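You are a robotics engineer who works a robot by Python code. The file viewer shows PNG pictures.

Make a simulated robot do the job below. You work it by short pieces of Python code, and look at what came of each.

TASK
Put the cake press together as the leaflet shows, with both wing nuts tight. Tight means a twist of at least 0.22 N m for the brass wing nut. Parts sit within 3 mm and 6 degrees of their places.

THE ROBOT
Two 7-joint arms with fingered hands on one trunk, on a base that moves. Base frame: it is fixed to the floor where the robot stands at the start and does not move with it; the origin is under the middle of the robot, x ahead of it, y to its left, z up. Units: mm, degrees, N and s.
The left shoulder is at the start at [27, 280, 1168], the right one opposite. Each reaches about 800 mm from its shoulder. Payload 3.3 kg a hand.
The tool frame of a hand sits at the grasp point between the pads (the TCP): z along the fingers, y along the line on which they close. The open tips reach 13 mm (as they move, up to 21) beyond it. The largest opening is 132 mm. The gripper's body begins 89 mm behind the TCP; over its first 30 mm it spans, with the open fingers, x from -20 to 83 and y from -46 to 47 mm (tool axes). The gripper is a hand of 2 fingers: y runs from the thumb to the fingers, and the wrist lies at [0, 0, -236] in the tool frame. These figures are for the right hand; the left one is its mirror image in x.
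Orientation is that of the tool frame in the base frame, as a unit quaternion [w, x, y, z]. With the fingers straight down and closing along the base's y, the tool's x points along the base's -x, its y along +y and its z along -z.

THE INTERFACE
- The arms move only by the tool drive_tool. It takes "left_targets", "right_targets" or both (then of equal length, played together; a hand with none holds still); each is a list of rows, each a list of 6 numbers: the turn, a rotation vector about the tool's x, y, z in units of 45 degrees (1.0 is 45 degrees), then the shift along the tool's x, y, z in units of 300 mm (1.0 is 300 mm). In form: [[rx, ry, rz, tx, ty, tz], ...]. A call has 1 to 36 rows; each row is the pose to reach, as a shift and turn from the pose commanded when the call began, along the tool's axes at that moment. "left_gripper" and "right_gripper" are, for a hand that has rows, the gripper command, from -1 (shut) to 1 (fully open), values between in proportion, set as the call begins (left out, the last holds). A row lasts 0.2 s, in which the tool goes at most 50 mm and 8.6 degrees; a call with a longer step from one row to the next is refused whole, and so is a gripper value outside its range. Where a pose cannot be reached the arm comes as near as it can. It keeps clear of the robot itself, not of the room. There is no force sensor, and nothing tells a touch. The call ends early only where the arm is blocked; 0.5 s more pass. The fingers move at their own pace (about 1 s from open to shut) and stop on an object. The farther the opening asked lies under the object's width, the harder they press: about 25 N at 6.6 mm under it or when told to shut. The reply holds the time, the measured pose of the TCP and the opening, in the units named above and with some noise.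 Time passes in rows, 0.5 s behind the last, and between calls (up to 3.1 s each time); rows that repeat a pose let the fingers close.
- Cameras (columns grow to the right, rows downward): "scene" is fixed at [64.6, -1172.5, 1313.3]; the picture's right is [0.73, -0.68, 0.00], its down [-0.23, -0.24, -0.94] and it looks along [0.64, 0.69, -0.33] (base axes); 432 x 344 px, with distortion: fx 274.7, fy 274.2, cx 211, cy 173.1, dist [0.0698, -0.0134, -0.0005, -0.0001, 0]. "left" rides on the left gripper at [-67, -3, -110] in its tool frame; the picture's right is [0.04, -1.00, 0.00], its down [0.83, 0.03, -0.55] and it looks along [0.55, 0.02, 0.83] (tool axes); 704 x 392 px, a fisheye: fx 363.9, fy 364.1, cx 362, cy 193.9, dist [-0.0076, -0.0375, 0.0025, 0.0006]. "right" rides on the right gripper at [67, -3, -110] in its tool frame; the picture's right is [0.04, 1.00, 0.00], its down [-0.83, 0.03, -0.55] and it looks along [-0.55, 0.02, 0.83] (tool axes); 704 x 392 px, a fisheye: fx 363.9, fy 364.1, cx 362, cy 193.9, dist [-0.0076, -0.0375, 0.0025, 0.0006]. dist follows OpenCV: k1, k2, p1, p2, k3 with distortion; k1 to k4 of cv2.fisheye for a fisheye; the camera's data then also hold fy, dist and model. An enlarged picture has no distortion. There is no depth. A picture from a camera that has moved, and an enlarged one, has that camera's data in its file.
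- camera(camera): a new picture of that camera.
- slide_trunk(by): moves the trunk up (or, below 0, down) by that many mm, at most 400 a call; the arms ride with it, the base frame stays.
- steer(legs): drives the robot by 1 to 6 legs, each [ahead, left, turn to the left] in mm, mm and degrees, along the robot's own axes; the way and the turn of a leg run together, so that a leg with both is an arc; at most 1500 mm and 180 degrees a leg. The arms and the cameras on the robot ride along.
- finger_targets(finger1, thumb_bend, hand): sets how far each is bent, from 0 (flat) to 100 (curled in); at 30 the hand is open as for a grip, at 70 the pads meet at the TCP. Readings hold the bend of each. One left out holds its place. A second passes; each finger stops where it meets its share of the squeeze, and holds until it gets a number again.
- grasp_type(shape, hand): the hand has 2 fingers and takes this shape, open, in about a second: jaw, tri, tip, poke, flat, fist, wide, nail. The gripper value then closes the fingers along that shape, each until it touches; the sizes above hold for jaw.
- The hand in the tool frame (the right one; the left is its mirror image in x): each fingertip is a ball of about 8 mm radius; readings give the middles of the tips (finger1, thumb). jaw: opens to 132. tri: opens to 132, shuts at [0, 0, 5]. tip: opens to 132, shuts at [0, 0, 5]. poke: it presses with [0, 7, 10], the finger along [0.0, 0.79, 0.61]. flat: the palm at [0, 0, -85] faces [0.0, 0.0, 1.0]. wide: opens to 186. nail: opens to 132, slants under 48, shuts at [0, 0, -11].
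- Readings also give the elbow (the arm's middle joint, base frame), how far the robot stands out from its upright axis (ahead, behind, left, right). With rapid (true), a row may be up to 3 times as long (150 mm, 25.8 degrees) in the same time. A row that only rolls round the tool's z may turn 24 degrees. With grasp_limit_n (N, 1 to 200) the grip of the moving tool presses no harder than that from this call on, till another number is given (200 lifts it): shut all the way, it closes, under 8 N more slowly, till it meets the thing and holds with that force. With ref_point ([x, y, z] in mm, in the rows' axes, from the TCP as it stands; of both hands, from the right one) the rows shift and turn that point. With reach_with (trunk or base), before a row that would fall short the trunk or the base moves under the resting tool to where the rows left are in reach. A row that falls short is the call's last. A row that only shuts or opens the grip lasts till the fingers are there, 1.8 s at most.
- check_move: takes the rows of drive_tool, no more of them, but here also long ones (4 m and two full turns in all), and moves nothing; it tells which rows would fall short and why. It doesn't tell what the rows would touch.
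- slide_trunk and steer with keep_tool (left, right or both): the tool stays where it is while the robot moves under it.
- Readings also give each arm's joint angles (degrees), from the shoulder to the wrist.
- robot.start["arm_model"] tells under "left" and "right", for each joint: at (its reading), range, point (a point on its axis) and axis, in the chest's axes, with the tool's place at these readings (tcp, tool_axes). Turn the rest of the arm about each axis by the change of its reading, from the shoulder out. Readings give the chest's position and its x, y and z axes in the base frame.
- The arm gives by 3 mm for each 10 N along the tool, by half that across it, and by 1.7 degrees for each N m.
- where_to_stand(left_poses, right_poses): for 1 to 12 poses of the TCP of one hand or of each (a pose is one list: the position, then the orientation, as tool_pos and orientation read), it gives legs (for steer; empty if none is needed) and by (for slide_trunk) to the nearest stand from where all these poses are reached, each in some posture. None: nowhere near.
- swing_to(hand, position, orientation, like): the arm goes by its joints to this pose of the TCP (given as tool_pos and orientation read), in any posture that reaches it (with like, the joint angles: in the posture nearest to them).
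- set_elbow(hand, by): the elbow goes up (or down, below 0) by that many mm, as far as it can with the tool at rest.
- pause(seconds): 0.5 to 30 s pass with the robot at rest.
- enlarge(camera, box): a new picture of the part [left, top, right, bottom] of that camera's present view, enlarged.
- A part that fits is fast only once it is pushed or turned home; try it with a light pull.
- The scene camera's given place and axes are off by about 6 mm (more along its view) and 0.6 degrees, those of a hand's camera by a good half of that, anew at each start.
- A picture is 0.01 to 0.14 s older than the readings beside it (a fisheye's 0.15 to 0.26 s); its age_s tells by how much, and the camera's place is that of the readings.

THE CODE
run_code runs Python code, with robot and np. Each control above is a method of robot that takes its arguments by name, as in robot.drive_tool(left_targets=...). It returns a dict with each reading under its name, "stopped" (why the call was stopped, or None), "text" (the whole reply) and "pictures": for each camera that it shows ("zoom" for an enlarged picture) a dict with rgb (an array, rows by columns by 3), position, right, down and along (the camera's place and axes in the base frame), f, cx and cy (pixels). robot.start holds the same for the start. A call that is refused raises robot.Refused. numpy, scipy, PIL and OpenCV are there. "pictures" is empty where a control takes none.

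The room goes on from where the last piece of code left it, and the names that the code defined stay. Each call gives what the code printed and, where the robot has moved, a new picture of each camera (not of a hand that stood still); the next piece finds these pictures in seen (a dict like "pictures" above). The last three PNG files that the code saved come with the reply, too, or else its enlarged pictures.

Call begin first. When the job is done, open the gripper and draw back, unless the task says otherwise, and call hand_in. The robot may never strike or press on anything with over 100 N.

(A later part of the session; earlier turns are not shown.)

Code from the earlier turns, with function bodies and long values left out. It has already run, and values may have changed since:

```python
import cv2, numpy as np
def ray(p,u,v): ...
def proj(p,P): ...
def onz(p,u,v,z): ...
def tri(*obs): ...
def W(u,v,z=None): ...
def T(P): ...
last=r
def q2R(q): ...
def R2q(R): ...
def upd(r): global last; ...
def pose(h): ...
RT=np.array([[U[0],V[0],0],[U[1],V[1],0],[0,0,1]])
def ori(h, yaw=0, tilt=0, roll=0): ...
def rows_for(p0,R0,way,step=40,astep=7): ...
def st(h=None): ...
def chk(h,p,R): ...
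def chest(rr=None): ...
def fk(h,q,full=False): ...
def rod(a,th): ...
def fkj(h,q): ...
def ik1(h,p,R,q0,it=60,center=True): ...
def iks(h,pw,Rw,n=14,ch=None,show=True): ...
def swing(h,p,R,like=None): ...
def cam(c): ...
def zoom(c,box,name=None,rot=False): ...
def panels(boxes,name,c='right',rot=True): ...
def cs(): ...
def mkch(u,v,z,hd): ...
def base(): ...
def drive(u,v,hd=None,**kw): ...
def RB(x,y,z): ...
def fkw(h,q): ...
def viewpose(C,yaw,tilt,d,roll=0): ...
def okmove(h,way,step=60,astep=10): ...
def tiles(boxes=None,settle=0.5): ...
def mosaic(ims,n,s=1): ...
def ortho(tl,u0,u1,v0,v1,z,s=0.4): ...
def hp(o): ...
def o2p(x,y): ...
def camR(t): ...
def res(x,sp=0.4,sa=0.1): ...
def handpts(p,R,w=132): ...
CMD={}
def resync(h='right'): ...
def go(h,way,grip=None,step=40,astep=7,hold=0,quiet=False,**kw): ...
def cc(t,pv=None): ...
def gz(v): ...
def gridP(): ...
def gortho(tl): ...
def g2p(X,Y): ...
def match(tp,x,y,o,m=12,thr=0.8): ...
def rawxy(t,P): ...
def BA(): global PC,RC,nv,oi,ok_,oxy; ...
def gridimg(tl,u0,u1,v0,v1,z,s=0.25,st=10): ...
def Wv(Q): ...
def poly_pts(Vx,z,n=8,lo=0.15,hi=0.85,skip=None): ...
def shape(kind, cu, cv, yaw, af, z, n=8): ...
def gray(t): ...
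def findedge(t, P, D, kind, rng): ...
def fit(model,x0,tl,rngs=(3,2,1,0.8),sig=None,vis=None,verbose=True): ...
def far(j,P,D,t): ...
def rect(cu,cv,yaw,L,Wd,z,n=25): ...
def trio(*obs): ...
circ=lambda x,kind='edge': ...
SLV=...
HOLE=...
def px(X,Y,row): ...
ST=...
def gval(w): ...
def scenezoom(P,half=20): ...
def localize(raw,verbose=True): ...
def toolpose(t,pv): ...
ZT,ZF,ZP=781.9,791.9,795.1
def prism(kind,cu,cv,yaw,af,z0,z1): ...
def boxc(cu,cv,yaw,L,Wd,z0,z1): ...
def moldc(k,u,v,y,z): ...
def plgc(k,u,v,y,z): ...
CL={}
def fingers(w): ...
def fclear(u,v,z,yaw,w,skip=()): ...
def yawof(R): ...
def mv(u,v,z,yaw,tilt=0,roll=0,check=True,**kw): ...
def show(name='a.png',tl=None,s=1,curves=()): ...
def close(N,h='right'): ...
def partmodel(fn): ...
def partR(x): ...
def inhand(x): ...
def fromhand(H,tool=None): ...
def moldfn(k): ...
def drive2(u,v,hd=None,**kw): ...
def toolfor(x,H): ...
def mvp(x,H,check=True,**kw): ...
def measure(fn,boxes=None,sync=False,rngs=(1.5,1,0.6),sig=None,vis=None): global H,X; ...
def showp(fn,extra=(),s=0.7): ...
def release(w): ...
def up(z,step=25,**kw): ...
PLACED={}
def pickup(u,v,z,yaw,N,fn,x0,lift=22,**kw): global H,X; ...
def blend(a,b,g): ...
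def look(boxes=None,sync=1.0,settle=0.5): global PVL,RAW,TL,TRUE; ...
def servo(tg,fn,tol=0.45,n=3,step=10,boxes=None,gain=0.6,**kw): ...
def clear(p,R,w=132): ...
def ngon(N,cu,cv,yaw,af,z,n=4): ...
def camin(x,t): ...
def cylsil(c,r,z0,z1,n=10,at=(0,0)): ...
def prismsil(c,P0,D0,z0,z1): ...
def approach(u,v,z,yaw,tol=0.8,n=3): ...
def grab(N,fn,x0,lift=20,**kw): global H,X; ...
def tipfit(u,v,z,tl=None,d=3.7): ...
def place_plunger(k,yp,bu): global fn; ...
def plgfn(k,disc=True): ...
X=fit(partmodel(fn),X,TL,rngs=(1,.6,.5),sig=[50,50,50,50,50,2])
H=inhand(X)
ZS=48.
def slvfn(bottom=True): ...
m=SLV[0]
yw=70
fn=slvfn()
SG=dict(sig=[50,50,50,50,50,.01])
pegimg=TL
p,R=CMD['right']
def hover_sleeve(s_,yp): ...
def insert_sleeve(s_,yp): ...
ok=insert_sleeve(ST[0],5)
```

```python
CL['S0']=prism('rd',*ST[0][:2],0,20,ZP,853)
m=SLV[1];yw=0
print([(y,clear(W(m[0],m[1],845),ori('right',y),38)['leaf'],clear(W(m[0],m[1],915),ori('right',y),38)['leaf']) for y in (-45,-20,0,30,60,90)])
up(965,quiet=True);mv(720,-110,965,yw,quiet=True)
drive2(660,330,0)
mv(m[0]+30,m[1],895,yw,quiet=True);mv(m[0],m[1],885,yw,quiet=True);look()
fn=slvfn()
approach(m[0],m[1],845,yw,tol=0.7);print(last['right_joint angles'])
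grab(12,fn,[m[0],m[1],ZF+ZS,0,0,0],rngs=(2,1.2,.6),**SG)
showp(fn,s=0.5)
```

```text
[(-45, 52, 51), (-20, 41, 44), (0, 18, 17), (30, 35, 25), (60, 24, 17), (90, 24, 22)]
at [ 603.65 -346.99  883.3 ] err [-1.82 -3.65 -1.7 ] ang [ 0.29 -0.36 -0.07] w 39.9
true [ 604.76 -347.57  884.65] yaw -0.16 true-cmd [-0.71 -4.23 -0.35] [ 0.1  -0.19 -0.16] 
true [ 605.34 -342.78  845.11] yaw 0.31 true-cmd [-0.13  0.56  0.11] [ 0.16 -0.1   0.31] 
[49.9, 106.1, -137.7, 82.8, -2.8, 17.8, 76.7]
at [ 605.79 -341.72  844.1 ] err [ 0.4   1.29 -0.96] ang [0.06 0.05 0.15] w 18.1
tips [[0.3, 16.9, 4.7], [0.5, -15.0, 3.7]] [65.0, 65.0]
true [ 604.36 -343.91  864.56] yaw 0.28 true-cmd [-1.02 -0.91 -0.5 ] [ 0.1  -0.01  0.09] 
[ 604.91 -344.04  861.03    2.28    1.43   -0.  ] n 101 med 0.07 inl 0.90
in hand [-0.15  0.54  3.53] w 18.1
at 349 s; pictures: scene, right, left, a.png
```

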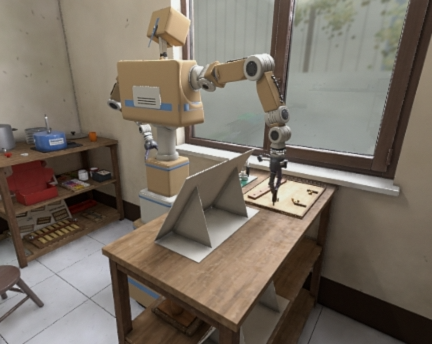

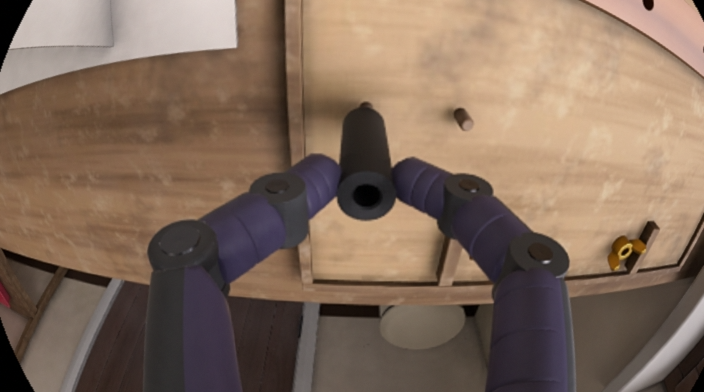

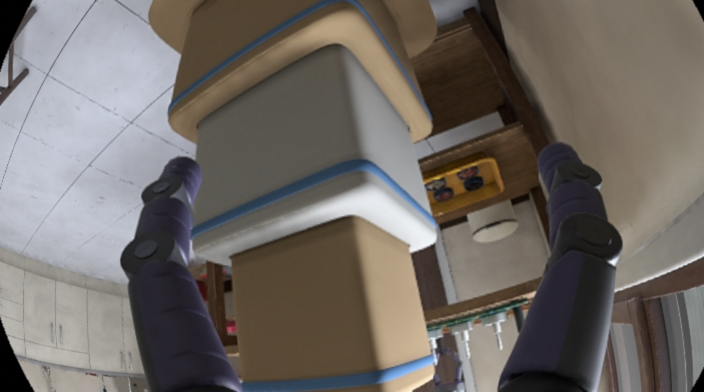

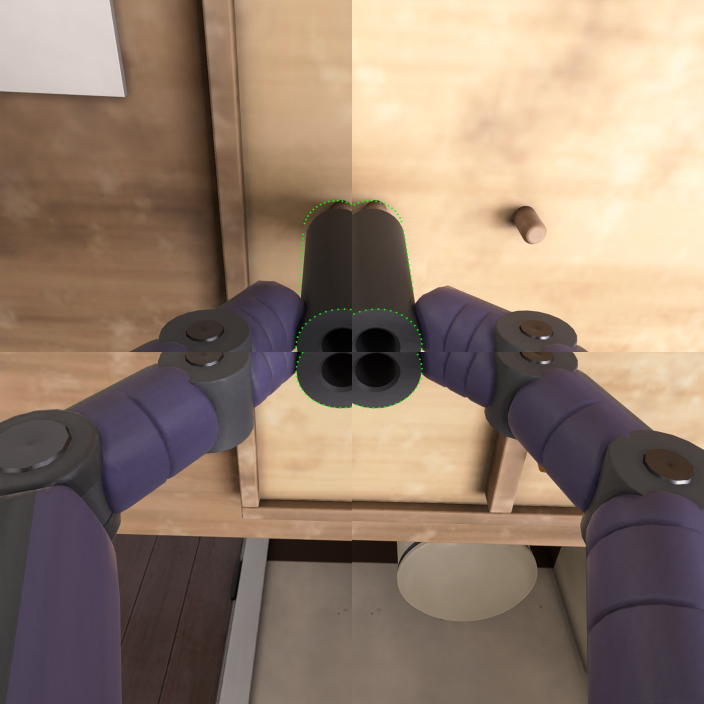

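```python
up(885,step=8,quiet=True);mv(680,-345,930,yw,quiet=True);look()
x0=fromhand(H);x0[3]=-1
X=fit(partmodel(fn),x0,TL,rngs=(3,2,1.2,.6),**SG);H=inhand(X);print(H[0])
showp(fn,s=0.6)
```

```text
at [ 680.99 -341.45  931.4 ] err [0.99 3.55 1.4 ] ang [0.02 0.16 0.02] w 18.1
true [ 680.49 -344.16  930.15] yaw 0.01 true-cmd [0.49 0.84 0.15] [0.18 0.05 0.01] 
[ 681.23 -345.8   925.02    0.09    1.05   -0.28] n 118 med 0.02 inl 0.95
[-1.65  0.75  5.13]
at 351 s; pictures: scene, right, a.png
```

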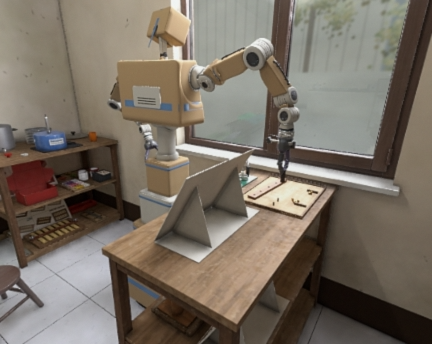

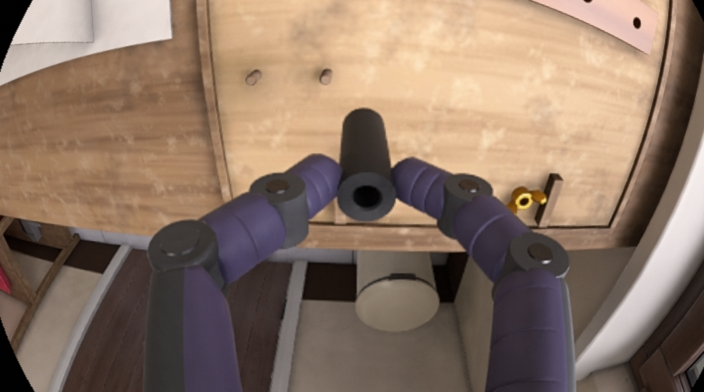

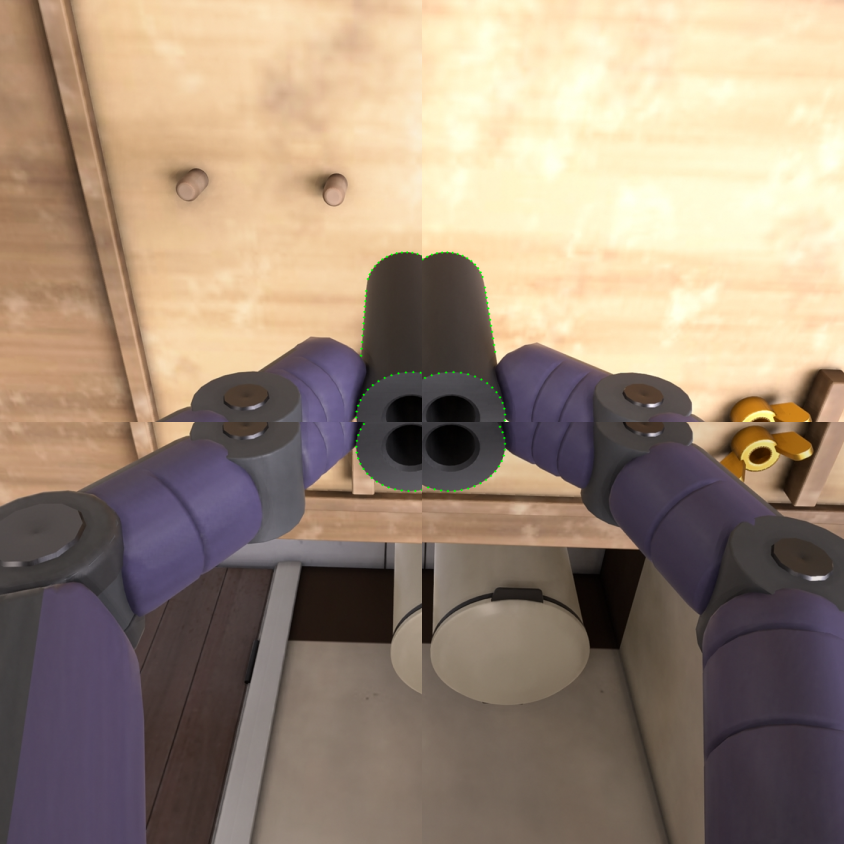

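```python
del CL['s1']
mv(790,-345,985,60,quiet=True)
drive2(590,580,0);st('right')
print(clear(W(601.5,-80.5,848),ori('right',65),38),clear(W(601.5,-80.5,980),ori('right',65),38))
hover_sleeve(ST[1],65)
b=X[:3]+partR(X)@[0,0,-ZS]-np.r_[ST[1][:2],0]
ok=np.hypot(*b[:2])<1.0 and insert_sleeve(ST[1],65)
if ok:
    release(38);up(915,step=15);look();PLACED['s1']=fit(lambda x,t:circ(x),[ST[1][0],ST[1][1],19.9,852.9],TL,rngs=(1.5,1,0.6),sig=[9,9,.02,9])
show(s=0.6)
```

```text
right T [721.16 -95.22 982.8 ] z-axis [-0.01 -0.   -1.  ] y-axis [ 0.5   0.86 -0.  ] w 18.1 j [12.0, 116.4, -61.6, 93.2, -40.8, 23.2, 26.3] elb [ 600.44   29.92 1413.  ]
{'leaf': 47, 'sill': 335, 'win': 395} {'leaf': 106, 'sill': 364, 'win': 395}
true [598.21 -81.17 980.84] yaw 65.33 true-cmd [-1.48 -0.63  2.72] [ 0.09 -0.12  0.04] 
[600.64 -81.25 975.87  -0.1    0.07  65.04] n 115 med 0.02 inl 0.98
stud [601.64 -80.43   5.98 890.74] n 92 med 0.04 inl 0.86
true [599.37 -79.4  947.38] yaw 65.32 true-cmd [ 0.28  0.99 -0.59] [-0.09  0.09  0.03] 
[601.94 -79.7  942.52  -0.11   0.15  65.03] n 117 med 0.03 inl 0.95
  part err [ 0.42  0.77 -0.48 -0.11  0.15  0.03]
true [599.37 -79.47 947.39] yaw 65.31 true-cmd [ 0.43  0.71 -0.46] [-0.1   0.16  0.03] 
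[601.92 -79.76 942.53  -0.1    0.16  65.03] n 117 med 0.02 inl 0.95
  part err [ 0.4   0.71 -0.47 -0.1   0.16  0.03]
true [599.04 -80.33 948.03] yaw 65.31 true-cmd [ 0.08 -0.14  0.18] [-0.11  0.16  0.03] 
[601.46 -80.29 943.02  -0.11   0.16  65.03] n 118 med 0.03 inl 0.97
  part err [-0.06  0.18  0.02 -0.11  0.16  0.03]
bottom [ -0.2    0.08 895.02] [25.7, 121.4, -97.6, 100.0, -19.5, 19.8, 13.8]
true [599.01 -80.92 937.4 ] yaw 65.32 true-cmd [-0.07 -0.4  -0.61] [-0.1   0.16  0.03] 
[601.37 -81.03 932.33  -0.06   0.18  65.03] n 116 med 0.02 inl 0.97
  bottom err [-0.31 -0.61 -0.67] hand [-2.19  0.78  5.08]
true [599.26 -80.55 917.2 ] yaw 65.31 true-cmd [ 0.18 -0.04 -0.8 ] [-0.11  0.15  0.02] 
[601.52 -81.12 912.03   1.71  -0.45  65.02] n 114 med 0.03 inl 1.00
  bottom err [ 0.37  0.78 -0.95] hand [-2.29  0.33  5.18]
true [599.46 -80.46 882.65] yaw 65.32 true-cmd [ 0.37  0.06 -0.36] [ 0.22 -0.19  0.03] 
[601.89 -81.03 877.67   1.25  -0.47  65.04] n 116 med 0.02 inl 0.97
  bottom err [ 0.76  0.48 -0.32] hand [-2.44  0.36  5.  ]
true [599.1  -81.   855.36] yaw 65.31 true-cmd [ 0.01 -0.49 -0.64] [ 0.24 -0.18  0.02] 
[601.86 -80.65 850.4    0.7    1.15  65.03] n 103 med 0.06 inl 0.84
  bottom err [-0.62  0.41 -0.59] hand [-2.35  1.34  5.01]
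true [599.39 -80.66 848.09] yaw 65.33 true-cmd [ 0.3  -0.15 -0.01] [-0.36 -0.01  0.04] 
[602.36 -80.56 843.05   0.13   0.01  65.03] n 106 med 0.02 inl 0.95
  bottom err [ 0.83  0.03 -0.05] hand [-2.64  1.25  5.07]
at [600.86 -78.24 847.9 ] err [ 1.69  2.32 -0.2 ] ang [-0.21 -0.17  0.07] w 38.0
at [598.93 -79.15 913.9 ] err [-0.25  1.41 -1.1 ] ang [-0.32 -0.14  0.07] w 38.0
true [598.78 -81.38 915.29] yaw 65.33 true-cmd [-0.39 -0.82  0.29] [-0.26  0.02  0.03] 
[602.25 -80.41  19.9  853.07] n 51 med 0.02 inl 0.94
at 373 s; pictures: scene, right, left, a.png
```

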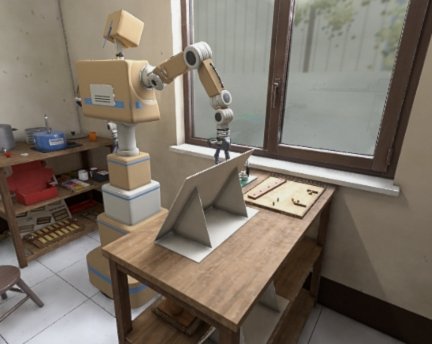

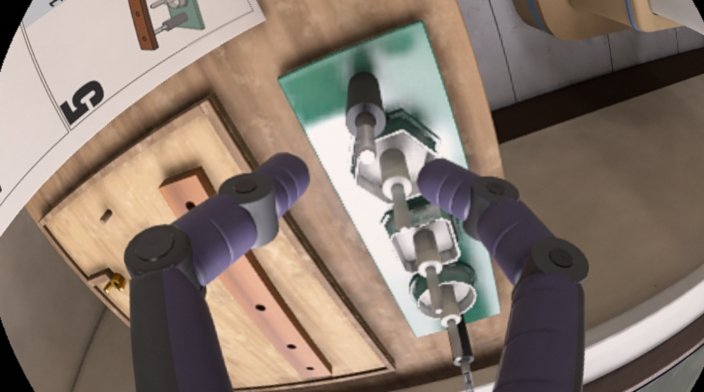

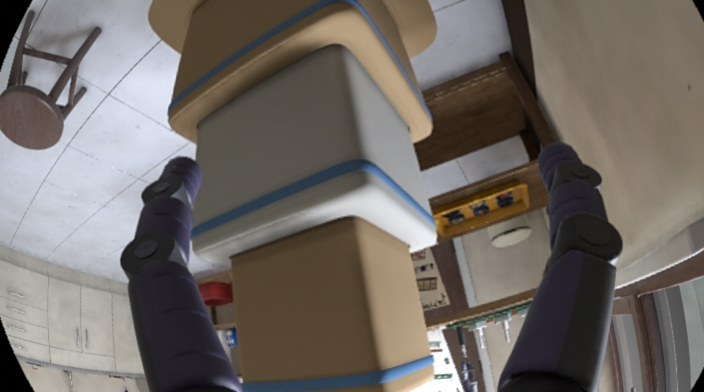

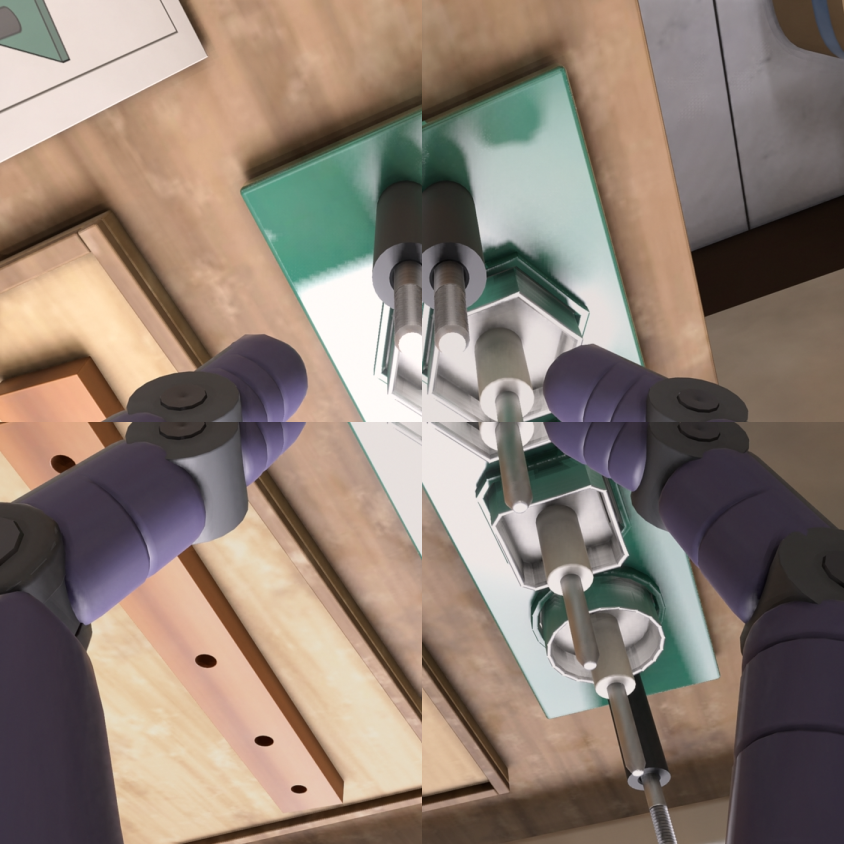

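```python
HX_=[-128,-74,0,74,128];HD=[9.65,10.67,10.67,10.67,9.65]
def barfn():
    def fn(x,t):
        o=[]
        for hx,d in zip(HX_,HD):
            P,D=shape('rd',hx,0,0,d,13.8);o.append((P[::2],D[::2],'out'))
        P,D=rect(0,0,0,303.5,39.7,13.8,30);k=(np.abs(P[:,0])>25)&((np.abs(P[:,0])<151)|(np.abs(P[:,1])<17));P,D=P[k],D[k]
        k=(np.abs(P[:,0])<151)|(np.arange(len(P))%5==0)
        o.append((P[k],D[k],'edge'))
        return o
    return fn
up(960,quiet=True);mv(680,-90,965,84,grip=gval(56),quiet=True)
drive2(660,390,0)
m=HOLE[2];yw=83.68
mv(m[0],m[1],880,yw,quiet=True);look()
fn=barfn();XB=fit(partmodel(fn),[m[0],m[1],ZF,0,0,-6.32],TL,rngs=(1.5,1,.6))
approach(m[0],m[1],815,yw,tol=0.7);print(last['right_joint angles'])
X=XB;showp(fn,s=0.6)
```

```text
true [ 756.21 -252.92  882.66] yaw 83.70 true-cmd [-0.77  0.14  2.66] [-0.12  0.14  0.02] 
[ 757.27 -253.24  791.27   -0.48   -0.08   -6.31] n 168 med 0.08 inl 1.00
true [ 757.95 -256.08  814.98] yaw 83.71 true-cmd [ 0.96 -3.02 -0.02] [ 0.28 -0.19  0.03] 
true [ 757.17 -253.21  815.09] yaw 83.69 true-cmd [ 0.18 -0.15  0.09] [-0.04  0.26  0.01] 
[11.3, 94.2, -79.4, 85.0, -21.8, 8.8, 3.8]
at 383 s; pictures: scene, right, left, a.png
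```

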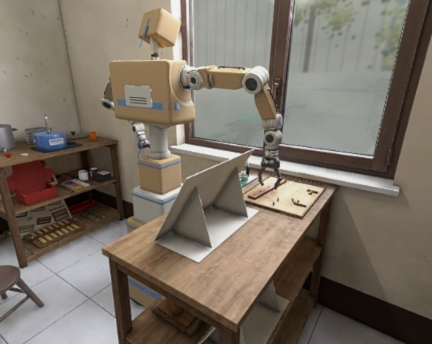

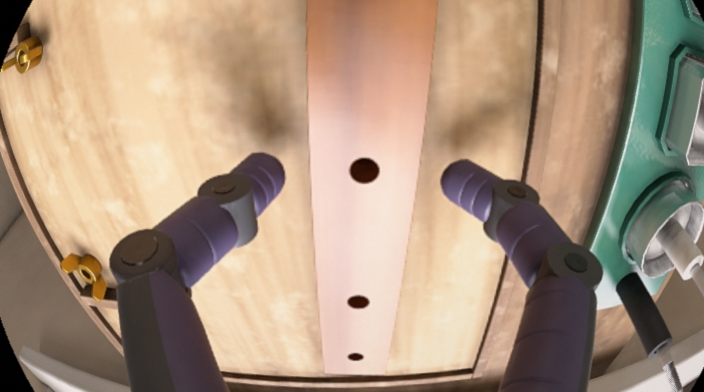

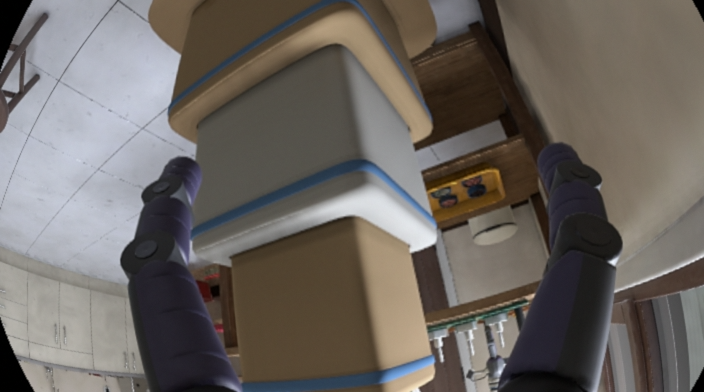

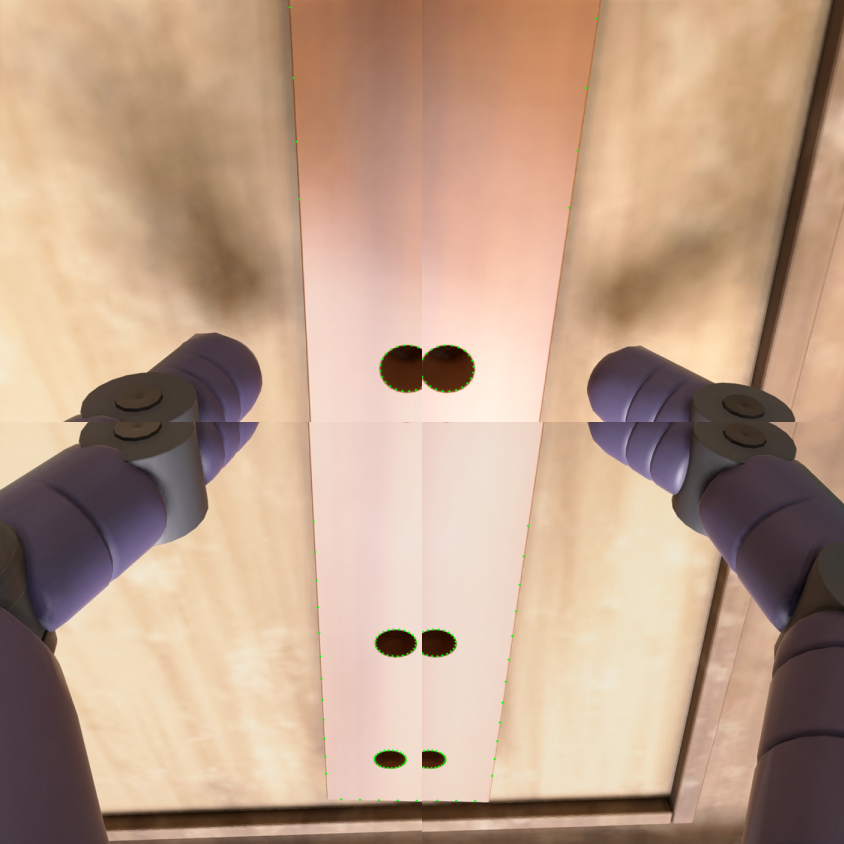

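```python
def barfn():
    def fn(x,t):
        o=[]
        for hx,d in zip(HX_,HD):
            P,D=shape('rd',hx,0,0,d,13.8);o.append((P[::2],D[::2],'out'))
        P,D=rect(0,0,0,303.4,39.55,13.8,50);k=(np.abs(P[:,0])>25)&((np.abs(P[:,0])<151)|(np.arange(len(P))%5==0))
        o.append((P[k],D[k],'edge'))
        return o
    return fn
fn=barfn()
mv(m[0],m[1],806.2,yw,step=5,quiet=True);look(sync=False)
X=fit(partmodel(fn),[m[0],m[1],ZF,0,0,-6.32],TL,rngs=(1.5,1,.6))
grab(18,fn,[m[0],m[1],ZF,0,0,-6.32],lift=15,rngs=(3,2,1,.6))
showp(fn,s=0.6)
```

```text
true [ 757.92 -253.11  806.17] yaw 83.69 true-cmd [ 0.94 -0.05 -0.03] [-0.06 -0.36  0.01] 
[ 757.34 -253.12  791.58   -0.18   -0.05   -6.33] n 197 med 0.05 inl 1.00
at [ 759.42 -252.41  806.2 ] err [2.43 0.65 0.  ] ang [-0.07 -0.45  0.05] w 35.9
tips [[0.6, 25.8, 5.6], [0.2, -24.8, 4.3]] [60.0, 59.0]
at [ 758.87 -250.66  819.2 ] err [ 1.89  2.41 -2.  ] ang [-0.09 -0.57  0.05] w 35.9
true [ 758.18 -252.52  820.16] yaw 83.68 true-cmd [ 1.2   0.54 -1.04] [-0.1  -0.37  0.  ] 
[ 757.49 -252.29  806.15    0.11   -0.43   -6.31] n 197 med 0.06 inl 1.00
in hand [ 0.8   0.17 14.  ] w 35.9
at 387 s; pictures: scene, right, a.png
```

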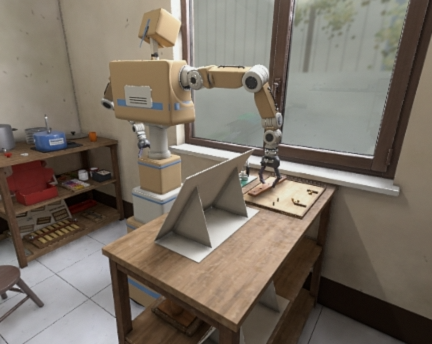

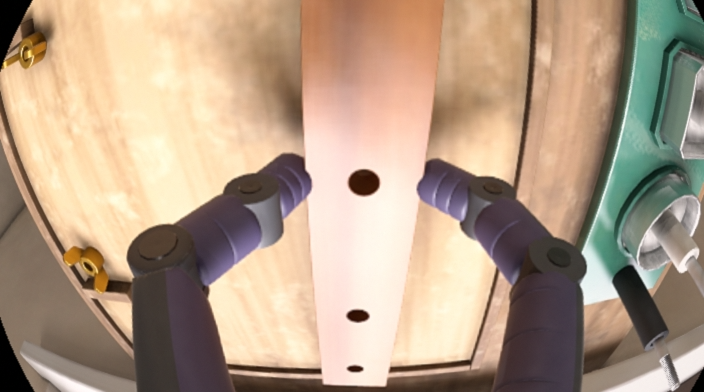

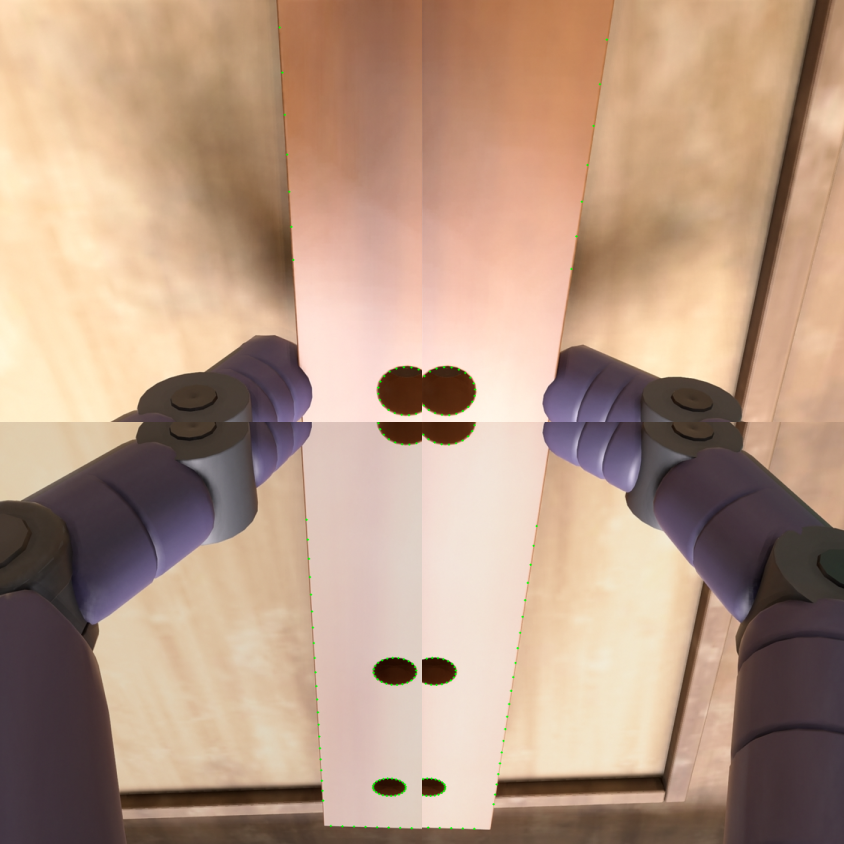

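```python
del CL['bar']
up(960,step=15,quiet=True);measure(fn,rngs=(3,2,1,.6));print(H[0])
assert np.abs(X[3:5]).max()<3
drive2(660,565,0)
BC=(ST[0][:2]+np.array([601.58,-80.45]))/2;BY=np.degrees(np.arctan2(ST[0][1]+80.45,ST[0][0]-601.58));print(BC,BY)
look();X=fit(partmodel(fn),fromhand(H),TL,rngs=(3,2,1,.6));H=inhand(X);print(H[0])
mvp([BC[0],BC[1],930,0,0,BY],H,step=15,quiet=True);measure(fn,sync=1)
def ends(): return [X[:3]+partR(X)@[s*128,0,0]-np.r_[p[:2],0] for s,p in ((-1,ST[1]),(1,ST[0]))]
servo([BC[0],BC[1],896,0,0,BY],fn,n=4,tol=0.5);print(ends(),last['right_joint angles'])
showp(fn,s=0.6)
```

```text
at [ 755.52 -251.99  957.6 ] err [-1.46  1.07 -2.4 ] ang [-0.17 -0.32 -0.06] w 35.9
true [ 756.5  -253.64  958.26] yaw 83.69 true-cmd [-0.48 -0.58 -1.74] [-0.04 -0.39  0.01] 
[ 755.06 -253.21  944.96    0.16   -0.2    -6.28] n 197 med 0.07 inl 0.99
[ 1.58  0.26 13.29]
[729.64 -81.65] -0.5362720543518177
true [759.02 -79.79 957.98] yaw 83.79 true-cmd [-1.62 -1.94  1.18] [ 0.05 -0.18  0.05] 
[758.19 -79.21 944.36  -0.26  -0.32  -6.17] n 197 med 0.07 inl 0.99
[ 0.98  0.47 13.62]
at [730.34 -78.97 942.4 ] err [-0.26  3.22 -1.22] ang [ 0.05 -0.08 -0.17] w 35.5
true [730.2  -81.05 943.43] yaw 89.32 true-cmd [-0.4   1.14 -0.19] [ 0.01 -0.16 -0.1 ] 
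[729.19 -80.56 929.61  -0.01  -0.26  -0.65] n 195 med 0.07 inl 0.99
true [731.13 -81.51 909.93] yaw 89.30 true-cmd [0.42 0.63 0.12] [-0.11  0.27 -0.12] 
[729.65 -81.18 896.26  -0.14   0.42  -0.69] n 194 med 0.06 inl 0.99
  part err [ 0.01  0.47  0.26 -0.14  0.42 -0.16]
[array([  0.14,   0.85, 897.2 ]), array([ -0.06,   0.12, 895.33])] [13.4, 113.0, -83.4, 100.3, -19.9, 12.8, -0.9]
at 397 s; pictures: scene, right, left, a.png
```

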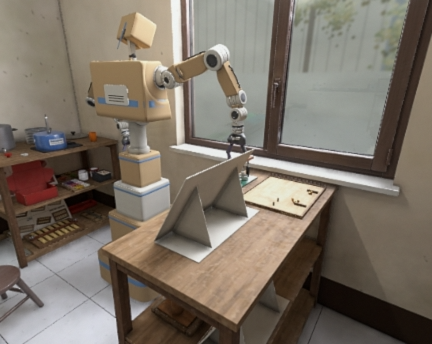

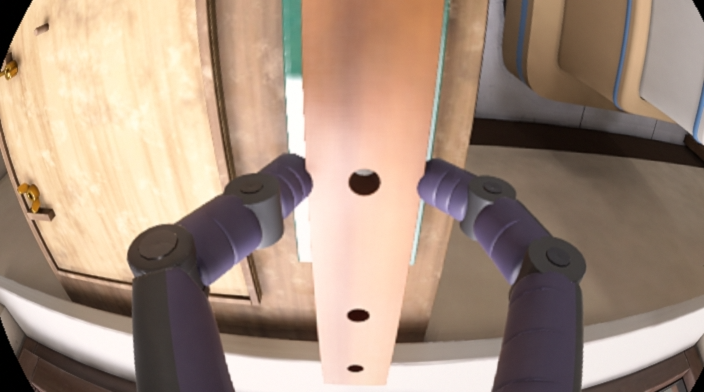

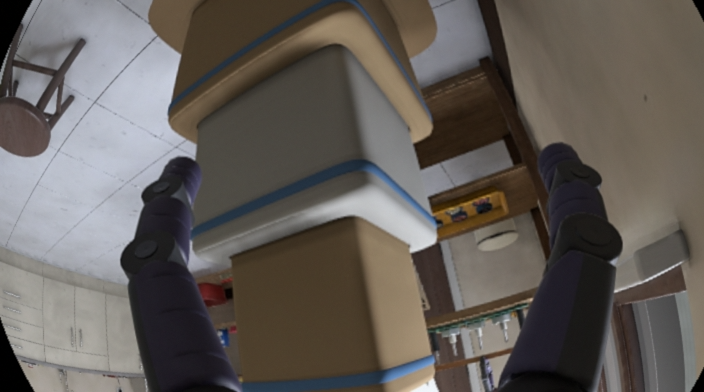

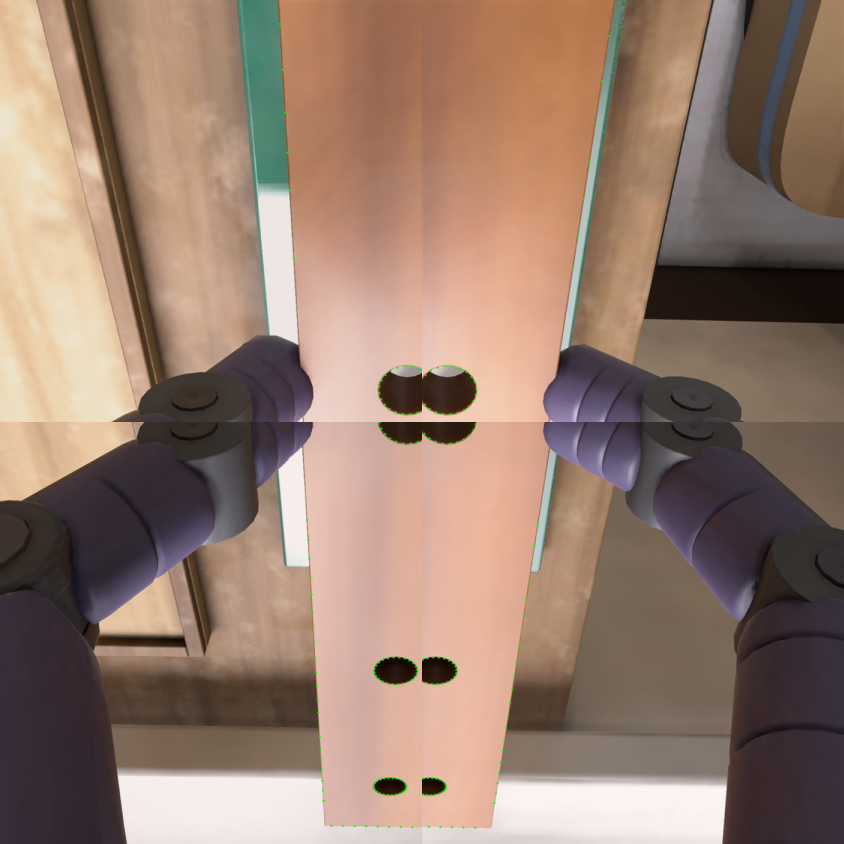

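```python
H0=H;okb=True
for zb,stp in ((885,2.5),(879,3),(871,2.5),(862,3),(852.8,3)):
    mvp([BC[0],BC[1],zb,0,0,BY],H0,step=stp,quiet=True);measure(fn,sync=0.3,rngs=(2.5,1.5,1,.6))
    e=ends();print('   ',zb,e,H[0])
    if max(e[0][2],e[1][2])>zb+3.0: print('check!');okb=False;break
showp(fn,s=0.6)
```

```text
true [731.16 -82.76 899.46] yaw 89.78 true-cmd [ 0.14 -0.76  0.78] [0.19 0.05 0.31] 
[729.76 -82.34 885.96   0.22   0.61  -0.4 ] n 196 med 0.06 inl 1.00
    885 [array([  0.25,  -0.99, 887.33]), array([  0.05,  -0.38, 884.59])] [ 1.41  0.29 13.5 ]
true [731.24 -82.49 893.08] yaw 89.79 true-cmd [ 0.22 -0.48  0.4 ] [0.17 0.05 0.33] 
[729.91 -81.91 879.52   0.02   0.28  -0.22] n 185 med 0.07 inl 1.00
    879 [array([  0.39,  -0.95, 880.15]), array([  0.21,   0.44, 878.89])] [ 1.34  0.46 13.56]
true [730.84 -82.42 884.53] yaw 89.29 true-cmd [-0.18 -0.41 -0.15] [-0.2  -0.18 -0.18] 
[729.47 -82.06 871.08  -0.94   0.1   -0.71] n 190 med 0.09 inl 0.92
    871 [array([ -0.04,   0.  , 871.28]), array([ -0.24,  -0.8 , 870.87])] [ 1.44  0.32 13.45]
true [731.4  -81.61 875.07] yaw 89.29 true-cmd [ 0.38  0.4  -0.61] [-0.21 -0.17 -0.17] 
[729.78 -81.23 861.51  -0.39  -0.12  -0.66] n 190 med 0.09 inl 0.95
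    862 [array([  0.27,   0.7 , 861.24]), array([  0.07,   0.14, 861.79])] [ 1.69  0.33 13.55]
true [731.07 -82.08 866.82] yaw 89.29 true-cmd [ 0.05 -0.07  0.34] [-0.2  -0.18 -0.17] 
[729.64 -81.44 853.59  -0.13   0.17  -0.71] n 168 med 0.10 inl 0.90
    852.8 [array([  0.13,   0.61, 853.95]), array([ -0.07,  -0.18, 853.22])] [ 1.51  0.59 13.22]
at 405 s; pictures: scene, right, a.png
```

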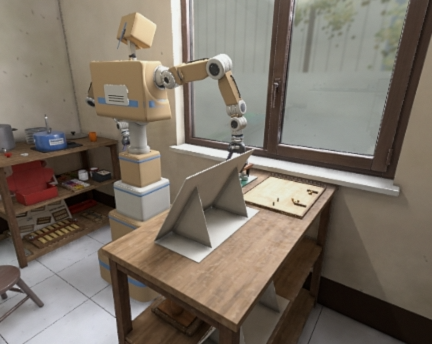

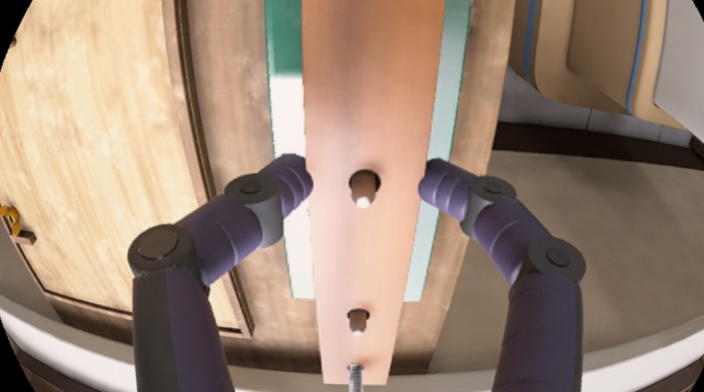

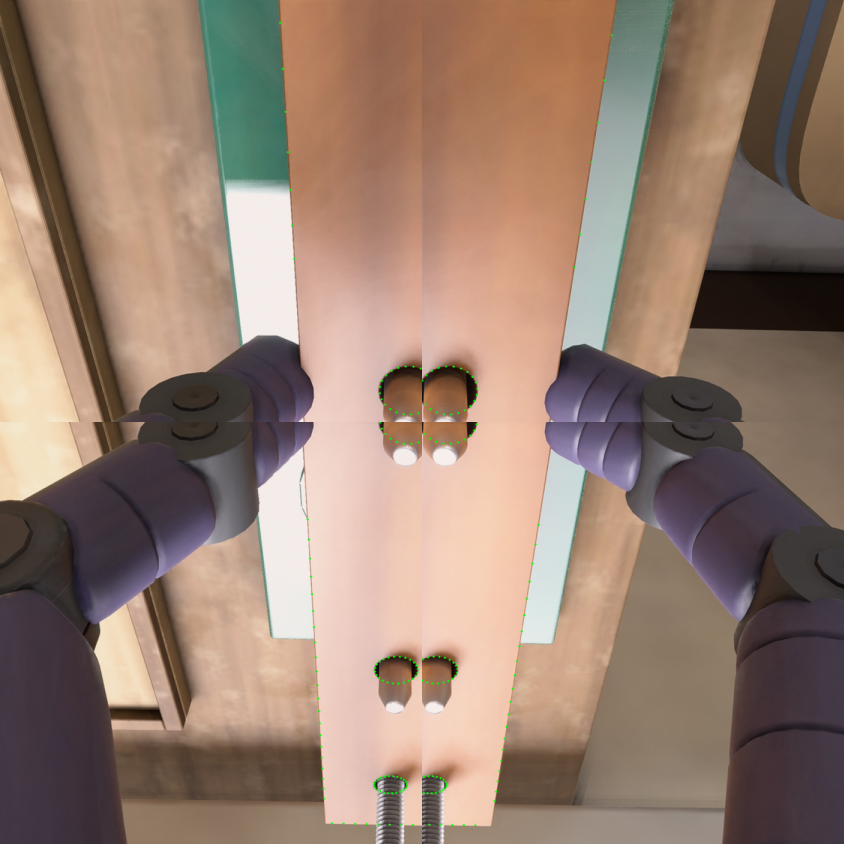

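```python
up(T(CMD['right'][0])[2]-0.6,quiet=True)
release(58);up(940,step=15,quiet=True)
p,R=viewpose((730,-82,860),10,-15,300);print(T(p),okmove('right',(p,R)));go('right',(p,R),quiet=True);look()
X=fit(partmodel(fn),[BC[0],BC[1],852.9,0,0,BY],TL,rngs=(1.5,1,.6));PLACED['bar']=X
showp(fn,s=0.6)
mv(740,-100,1000,20,quiet=True)
drive2(690,320,0)
upd(robot.slide_trunk(by=-50));resync()
NV=[]
for C,yaw,tilt,d in [((818,-436,800),38,-5,215),((818,-436,800),110,0,215),((680,-412,800),85,0,215),((680,-412,800),0,-5,215)]:
    p,R=viewpose(C,yaw,tilt,d);ok,t=okmove('right',(p,R));print(T(p),clear(p,R,58),t[:120])
    if not ok: continue
    go('right',(p,R),quiet=True);look()
    q=proj(cc(cam('right'),PVL),W(*C)+[0,0,3])[0];NV.append(cc(zoom('right',[q[0]-58,q[1]-58,q[0]+58,q[1]+58]),PVL))
show('b.png',NV,s=1)
```

```text
at [731.4  -80.73 865.3 ] err [ 0.36  1.3  -0.68] ang [-0.19 -0.18 -0.16] w 57.8
[ 715.99  -24.81 1020.89] (True, 'every row is in reach')
true [ 715.84  -23.96 1021.13] yaw 10.16 true-cmd [-0.14  0.85  0.24] [0.12 0.24 0.16] 
[730.01 -81.51 852.86  -0.22   0.23  -0.76] n 169 med 0.05 inl 0.92
[ 788.6  -401.49  873.54] {'leaf': 196, 'sill': 141, 'win': 189} every row is in reach
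at [ 786.56 -399.36  871.6 ] err [-2.04  2.13 -1.94] ang [0.17 0.03 0.08] w 57.8
true [ 786.45 -400.72  871.72] yaw 38.04 true-cmd [-2.15  0.78 -1.81] [0.14 0.06 0.04] 
[ 770.24 -455.43  869.31] {'leaf': 218, 'sill': 173, 'win': 229} every row is in reach
true [ 771.27 -455.74  869.59] yaw 109.84 true-cmd [ 1.04 -0.31  0.28] [-0.26  0.19 -0.16] 
[ 628.5  -409.43  869.31] {'leaf': 87, 'sill': 326, 'win': 382} every row is in reach
true [ 629.28 -410.5   870.07] yaw 85.24 true-cmd [ 0.78 -1.08  0.76] [ 0.21 -0.11  0.24] 
[ 678.08 -366.71  873.54] {'leaf': 96, 'sill': 253, 'win': 337} every row is in reach
true [ 677.49 -365.94  872.92] yaw -0.33 true-cmd [-0.59  0.77 -0.61] [ 0.09 -0.19 -0.33]
at 427 s; pictures: scene, right, left, a.png, b.png
```

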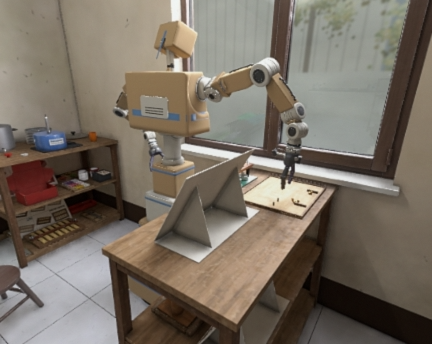

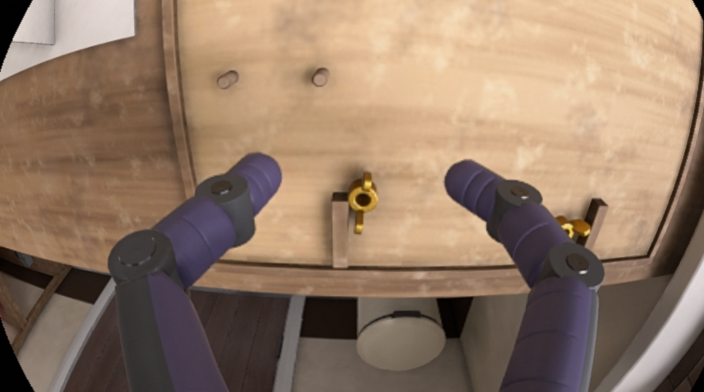

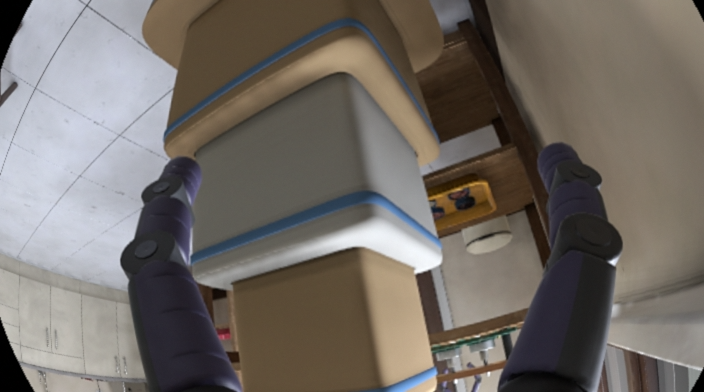

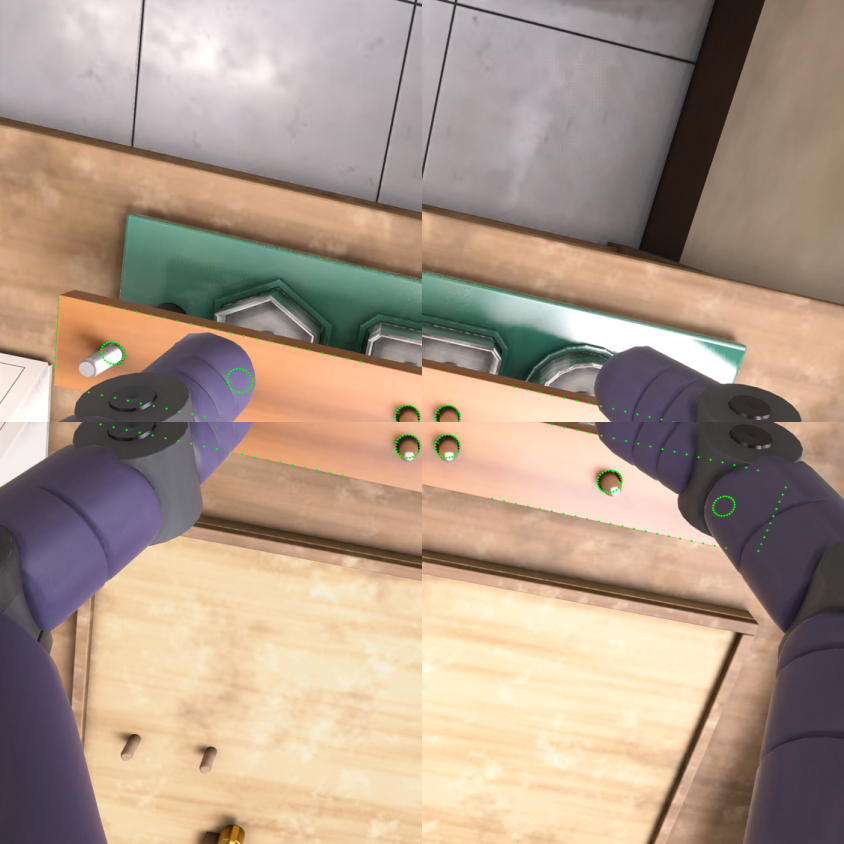

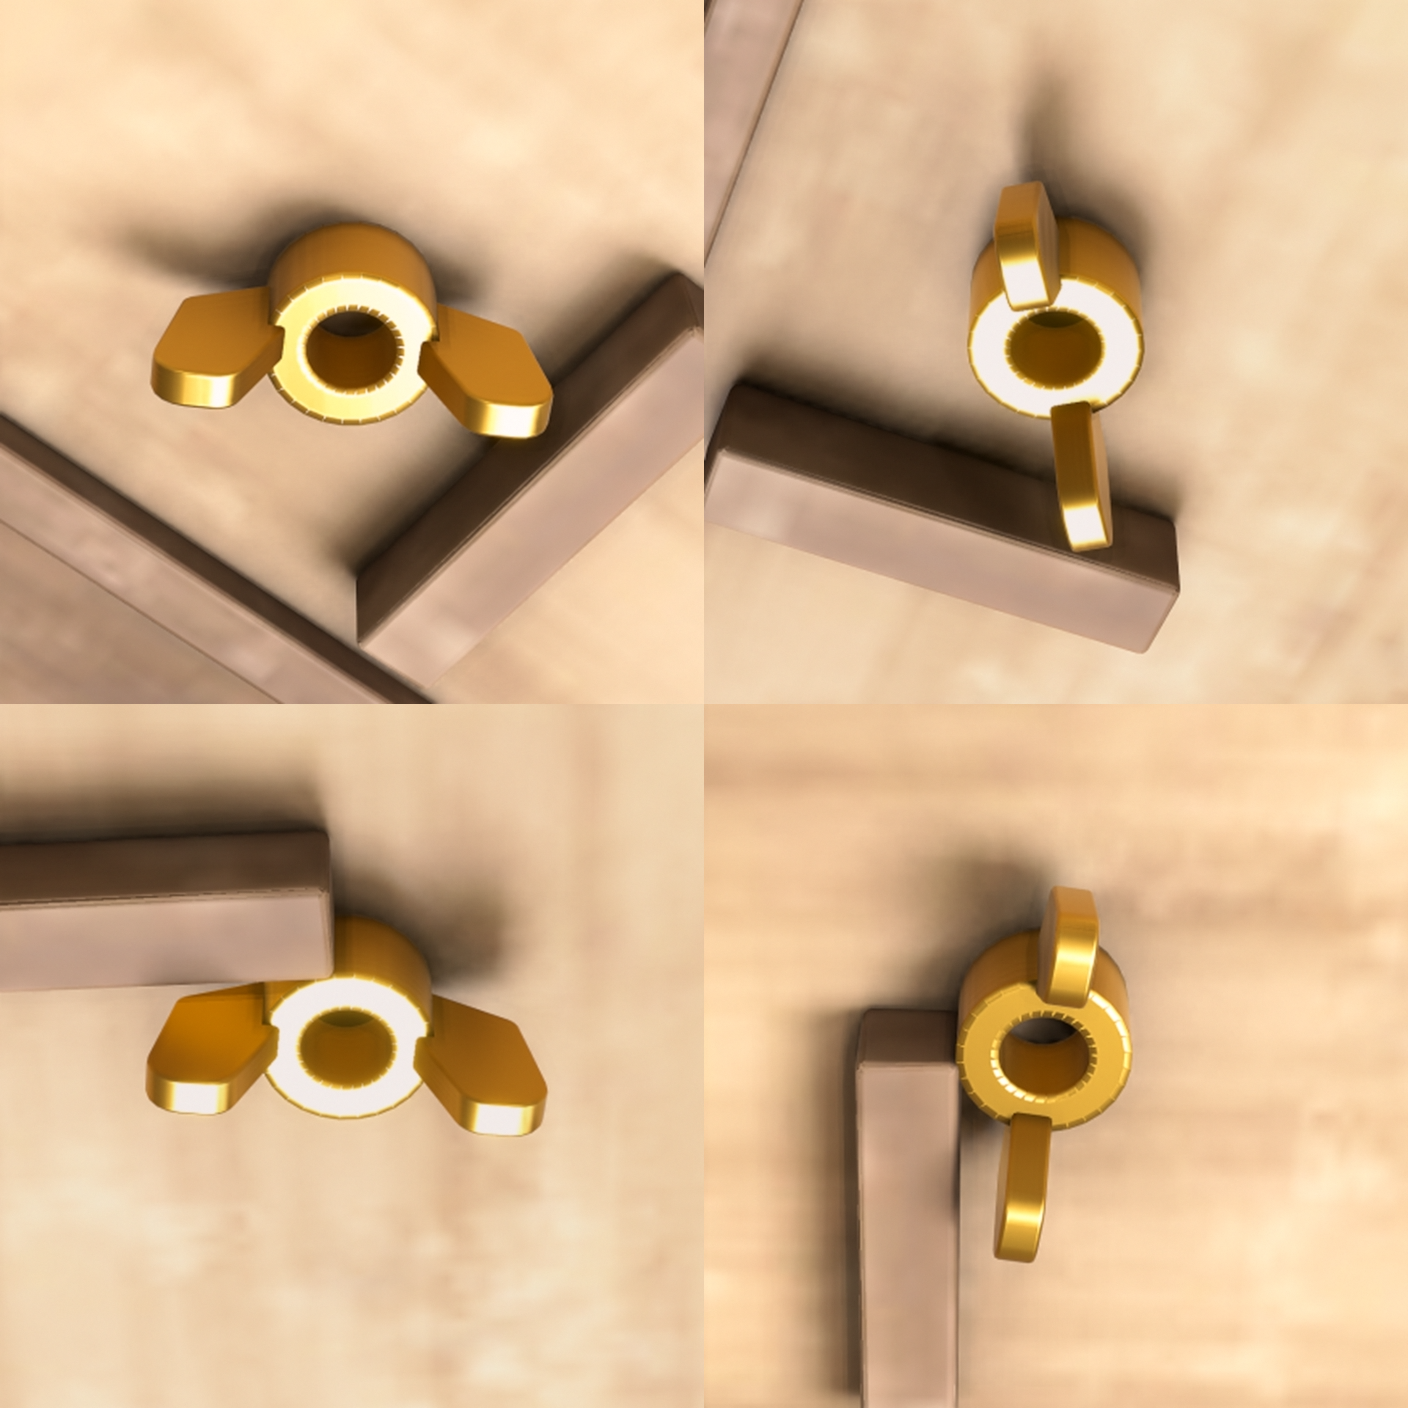

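```python
N0=fit(lambda x,t:circ(x,'out'),[818.05,-435.7,8.6,802.5],NV[:2],rngs=(1,.6,.4))
N1=fit(lambda x,t:circ(x,'out'),[678.9,-412.4,8.6,802.5],NV[2:],rngs=(1,.6,.4))
fit(lambda x,t:circ(x),[678.9,-412.4,16.7,802.7],NV[2:],vis=far,rngs=(1,.6,.4))
fit(lambda x,t:circ(x),[818.0,-435.7,16.7,802.7],NV[:2],vis=far,rngs=(1,.6,.4))
a=T(tri((NV[0],196,392),(NV[1],1024-704,281))[0]);b=T(tri((NV[0],514,421),(NV[1],1088-704,526))[0]);print(a,b,np.degrees(np.arctan2(*(b-a)[1::-1])),np.linalg.norm(b-a),(a+b)/2)
a1=T(tri((NV[2],192,1099-704),(NV[3],1017-704,1247-704))[0]);b1=T(tri((NV[2],505,1119-704),(NV[3],1072-704,984-704))[0]);print(a1,b1,np.degrees(np.arctan2(*(b1-a1)[1::-1])),np.linalg.norm(b1-a1),(a1+b1)/2)
d=(b-a)/np.linalg.norm(b-a);d[2]=0;n=np.array([-d[1],d[0],0]);c0=np.r_[N0[:2],ZF]
for px_ in [(268,286),(190,296),(180,303),(153,348),(158,368),(185,375),(215,377),(236,372),(283,338),(440,306),(515,328),(551,380),(545,402),(500,404),(466,398),(421,345)]:
    o,r_=ray(NV[0],*px_);o=T(o);r_=RT.T@r_;P=o+r_*((c0+n*1.9-o)@n)/(r_@n);print(px_,round((P-c0)@d,1),round(P[2]-ZF,1))
print('divider',T(tri((NV[2],329,890-704),(NV[3],858-704,1065-704))[0]),T(onz(NV[2],331,975-704,803.9)),T(onz(NV[3],955-704,1066-704,803.9)))
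```

```text
[ 818.5  -435.79    9.41  802.45] n 94 med 0.06 inl 0.97
[ 679.23 -412.19    9.34  802.58] n 95 med 0.07 inl 0.96
[ 679.15 -412.24   15.99  802.74] n 42 med 0.04 inl 0.86
[ 818.3  -435.75   16.11  802.57] n 40 med 0.04 inl 0.97
[ 806.14 -443.78  813.03] [ 830.52 -427.57  812.22] 33.62037171600621 29.290190104698887 [ 818.33 -435.67  812.62]
[ 676.65 -426.41  813.95] [ 680.63 -398.09  813.59] 82.00070980818835 28.602602871702977 [ 678.64 -412.25  813.77]
(268, 286) -8.7 3.1
(190, 296) -16.2 6.6
(180, 303) -17.1 8.2
(153, 348) -19.0 17.1
(158, 368) -18.3 20.6
(185, 375) -15.8 21.3
(215, 377) -13.1 21.1
(236, 372) -11.2 19.9
(283, 338) -7.0 12.9
(440, 306) 8.3 3.6
(515, 328) 15.6 6.5
(551, 380) 18.3 15.8
(545, 402) 17.4 19.8
(500, 404) 13.1 21.0
(466, 398) 10.0 20.5
(421, 345) 6.2 11.6
divider [ 661.11 -413.12  803.69] [ 669.99 -413.26  803.9 ] [ 670.47 -412.97  803.9 ]
at 427 s; pictures: none, as the robot has not moved
```

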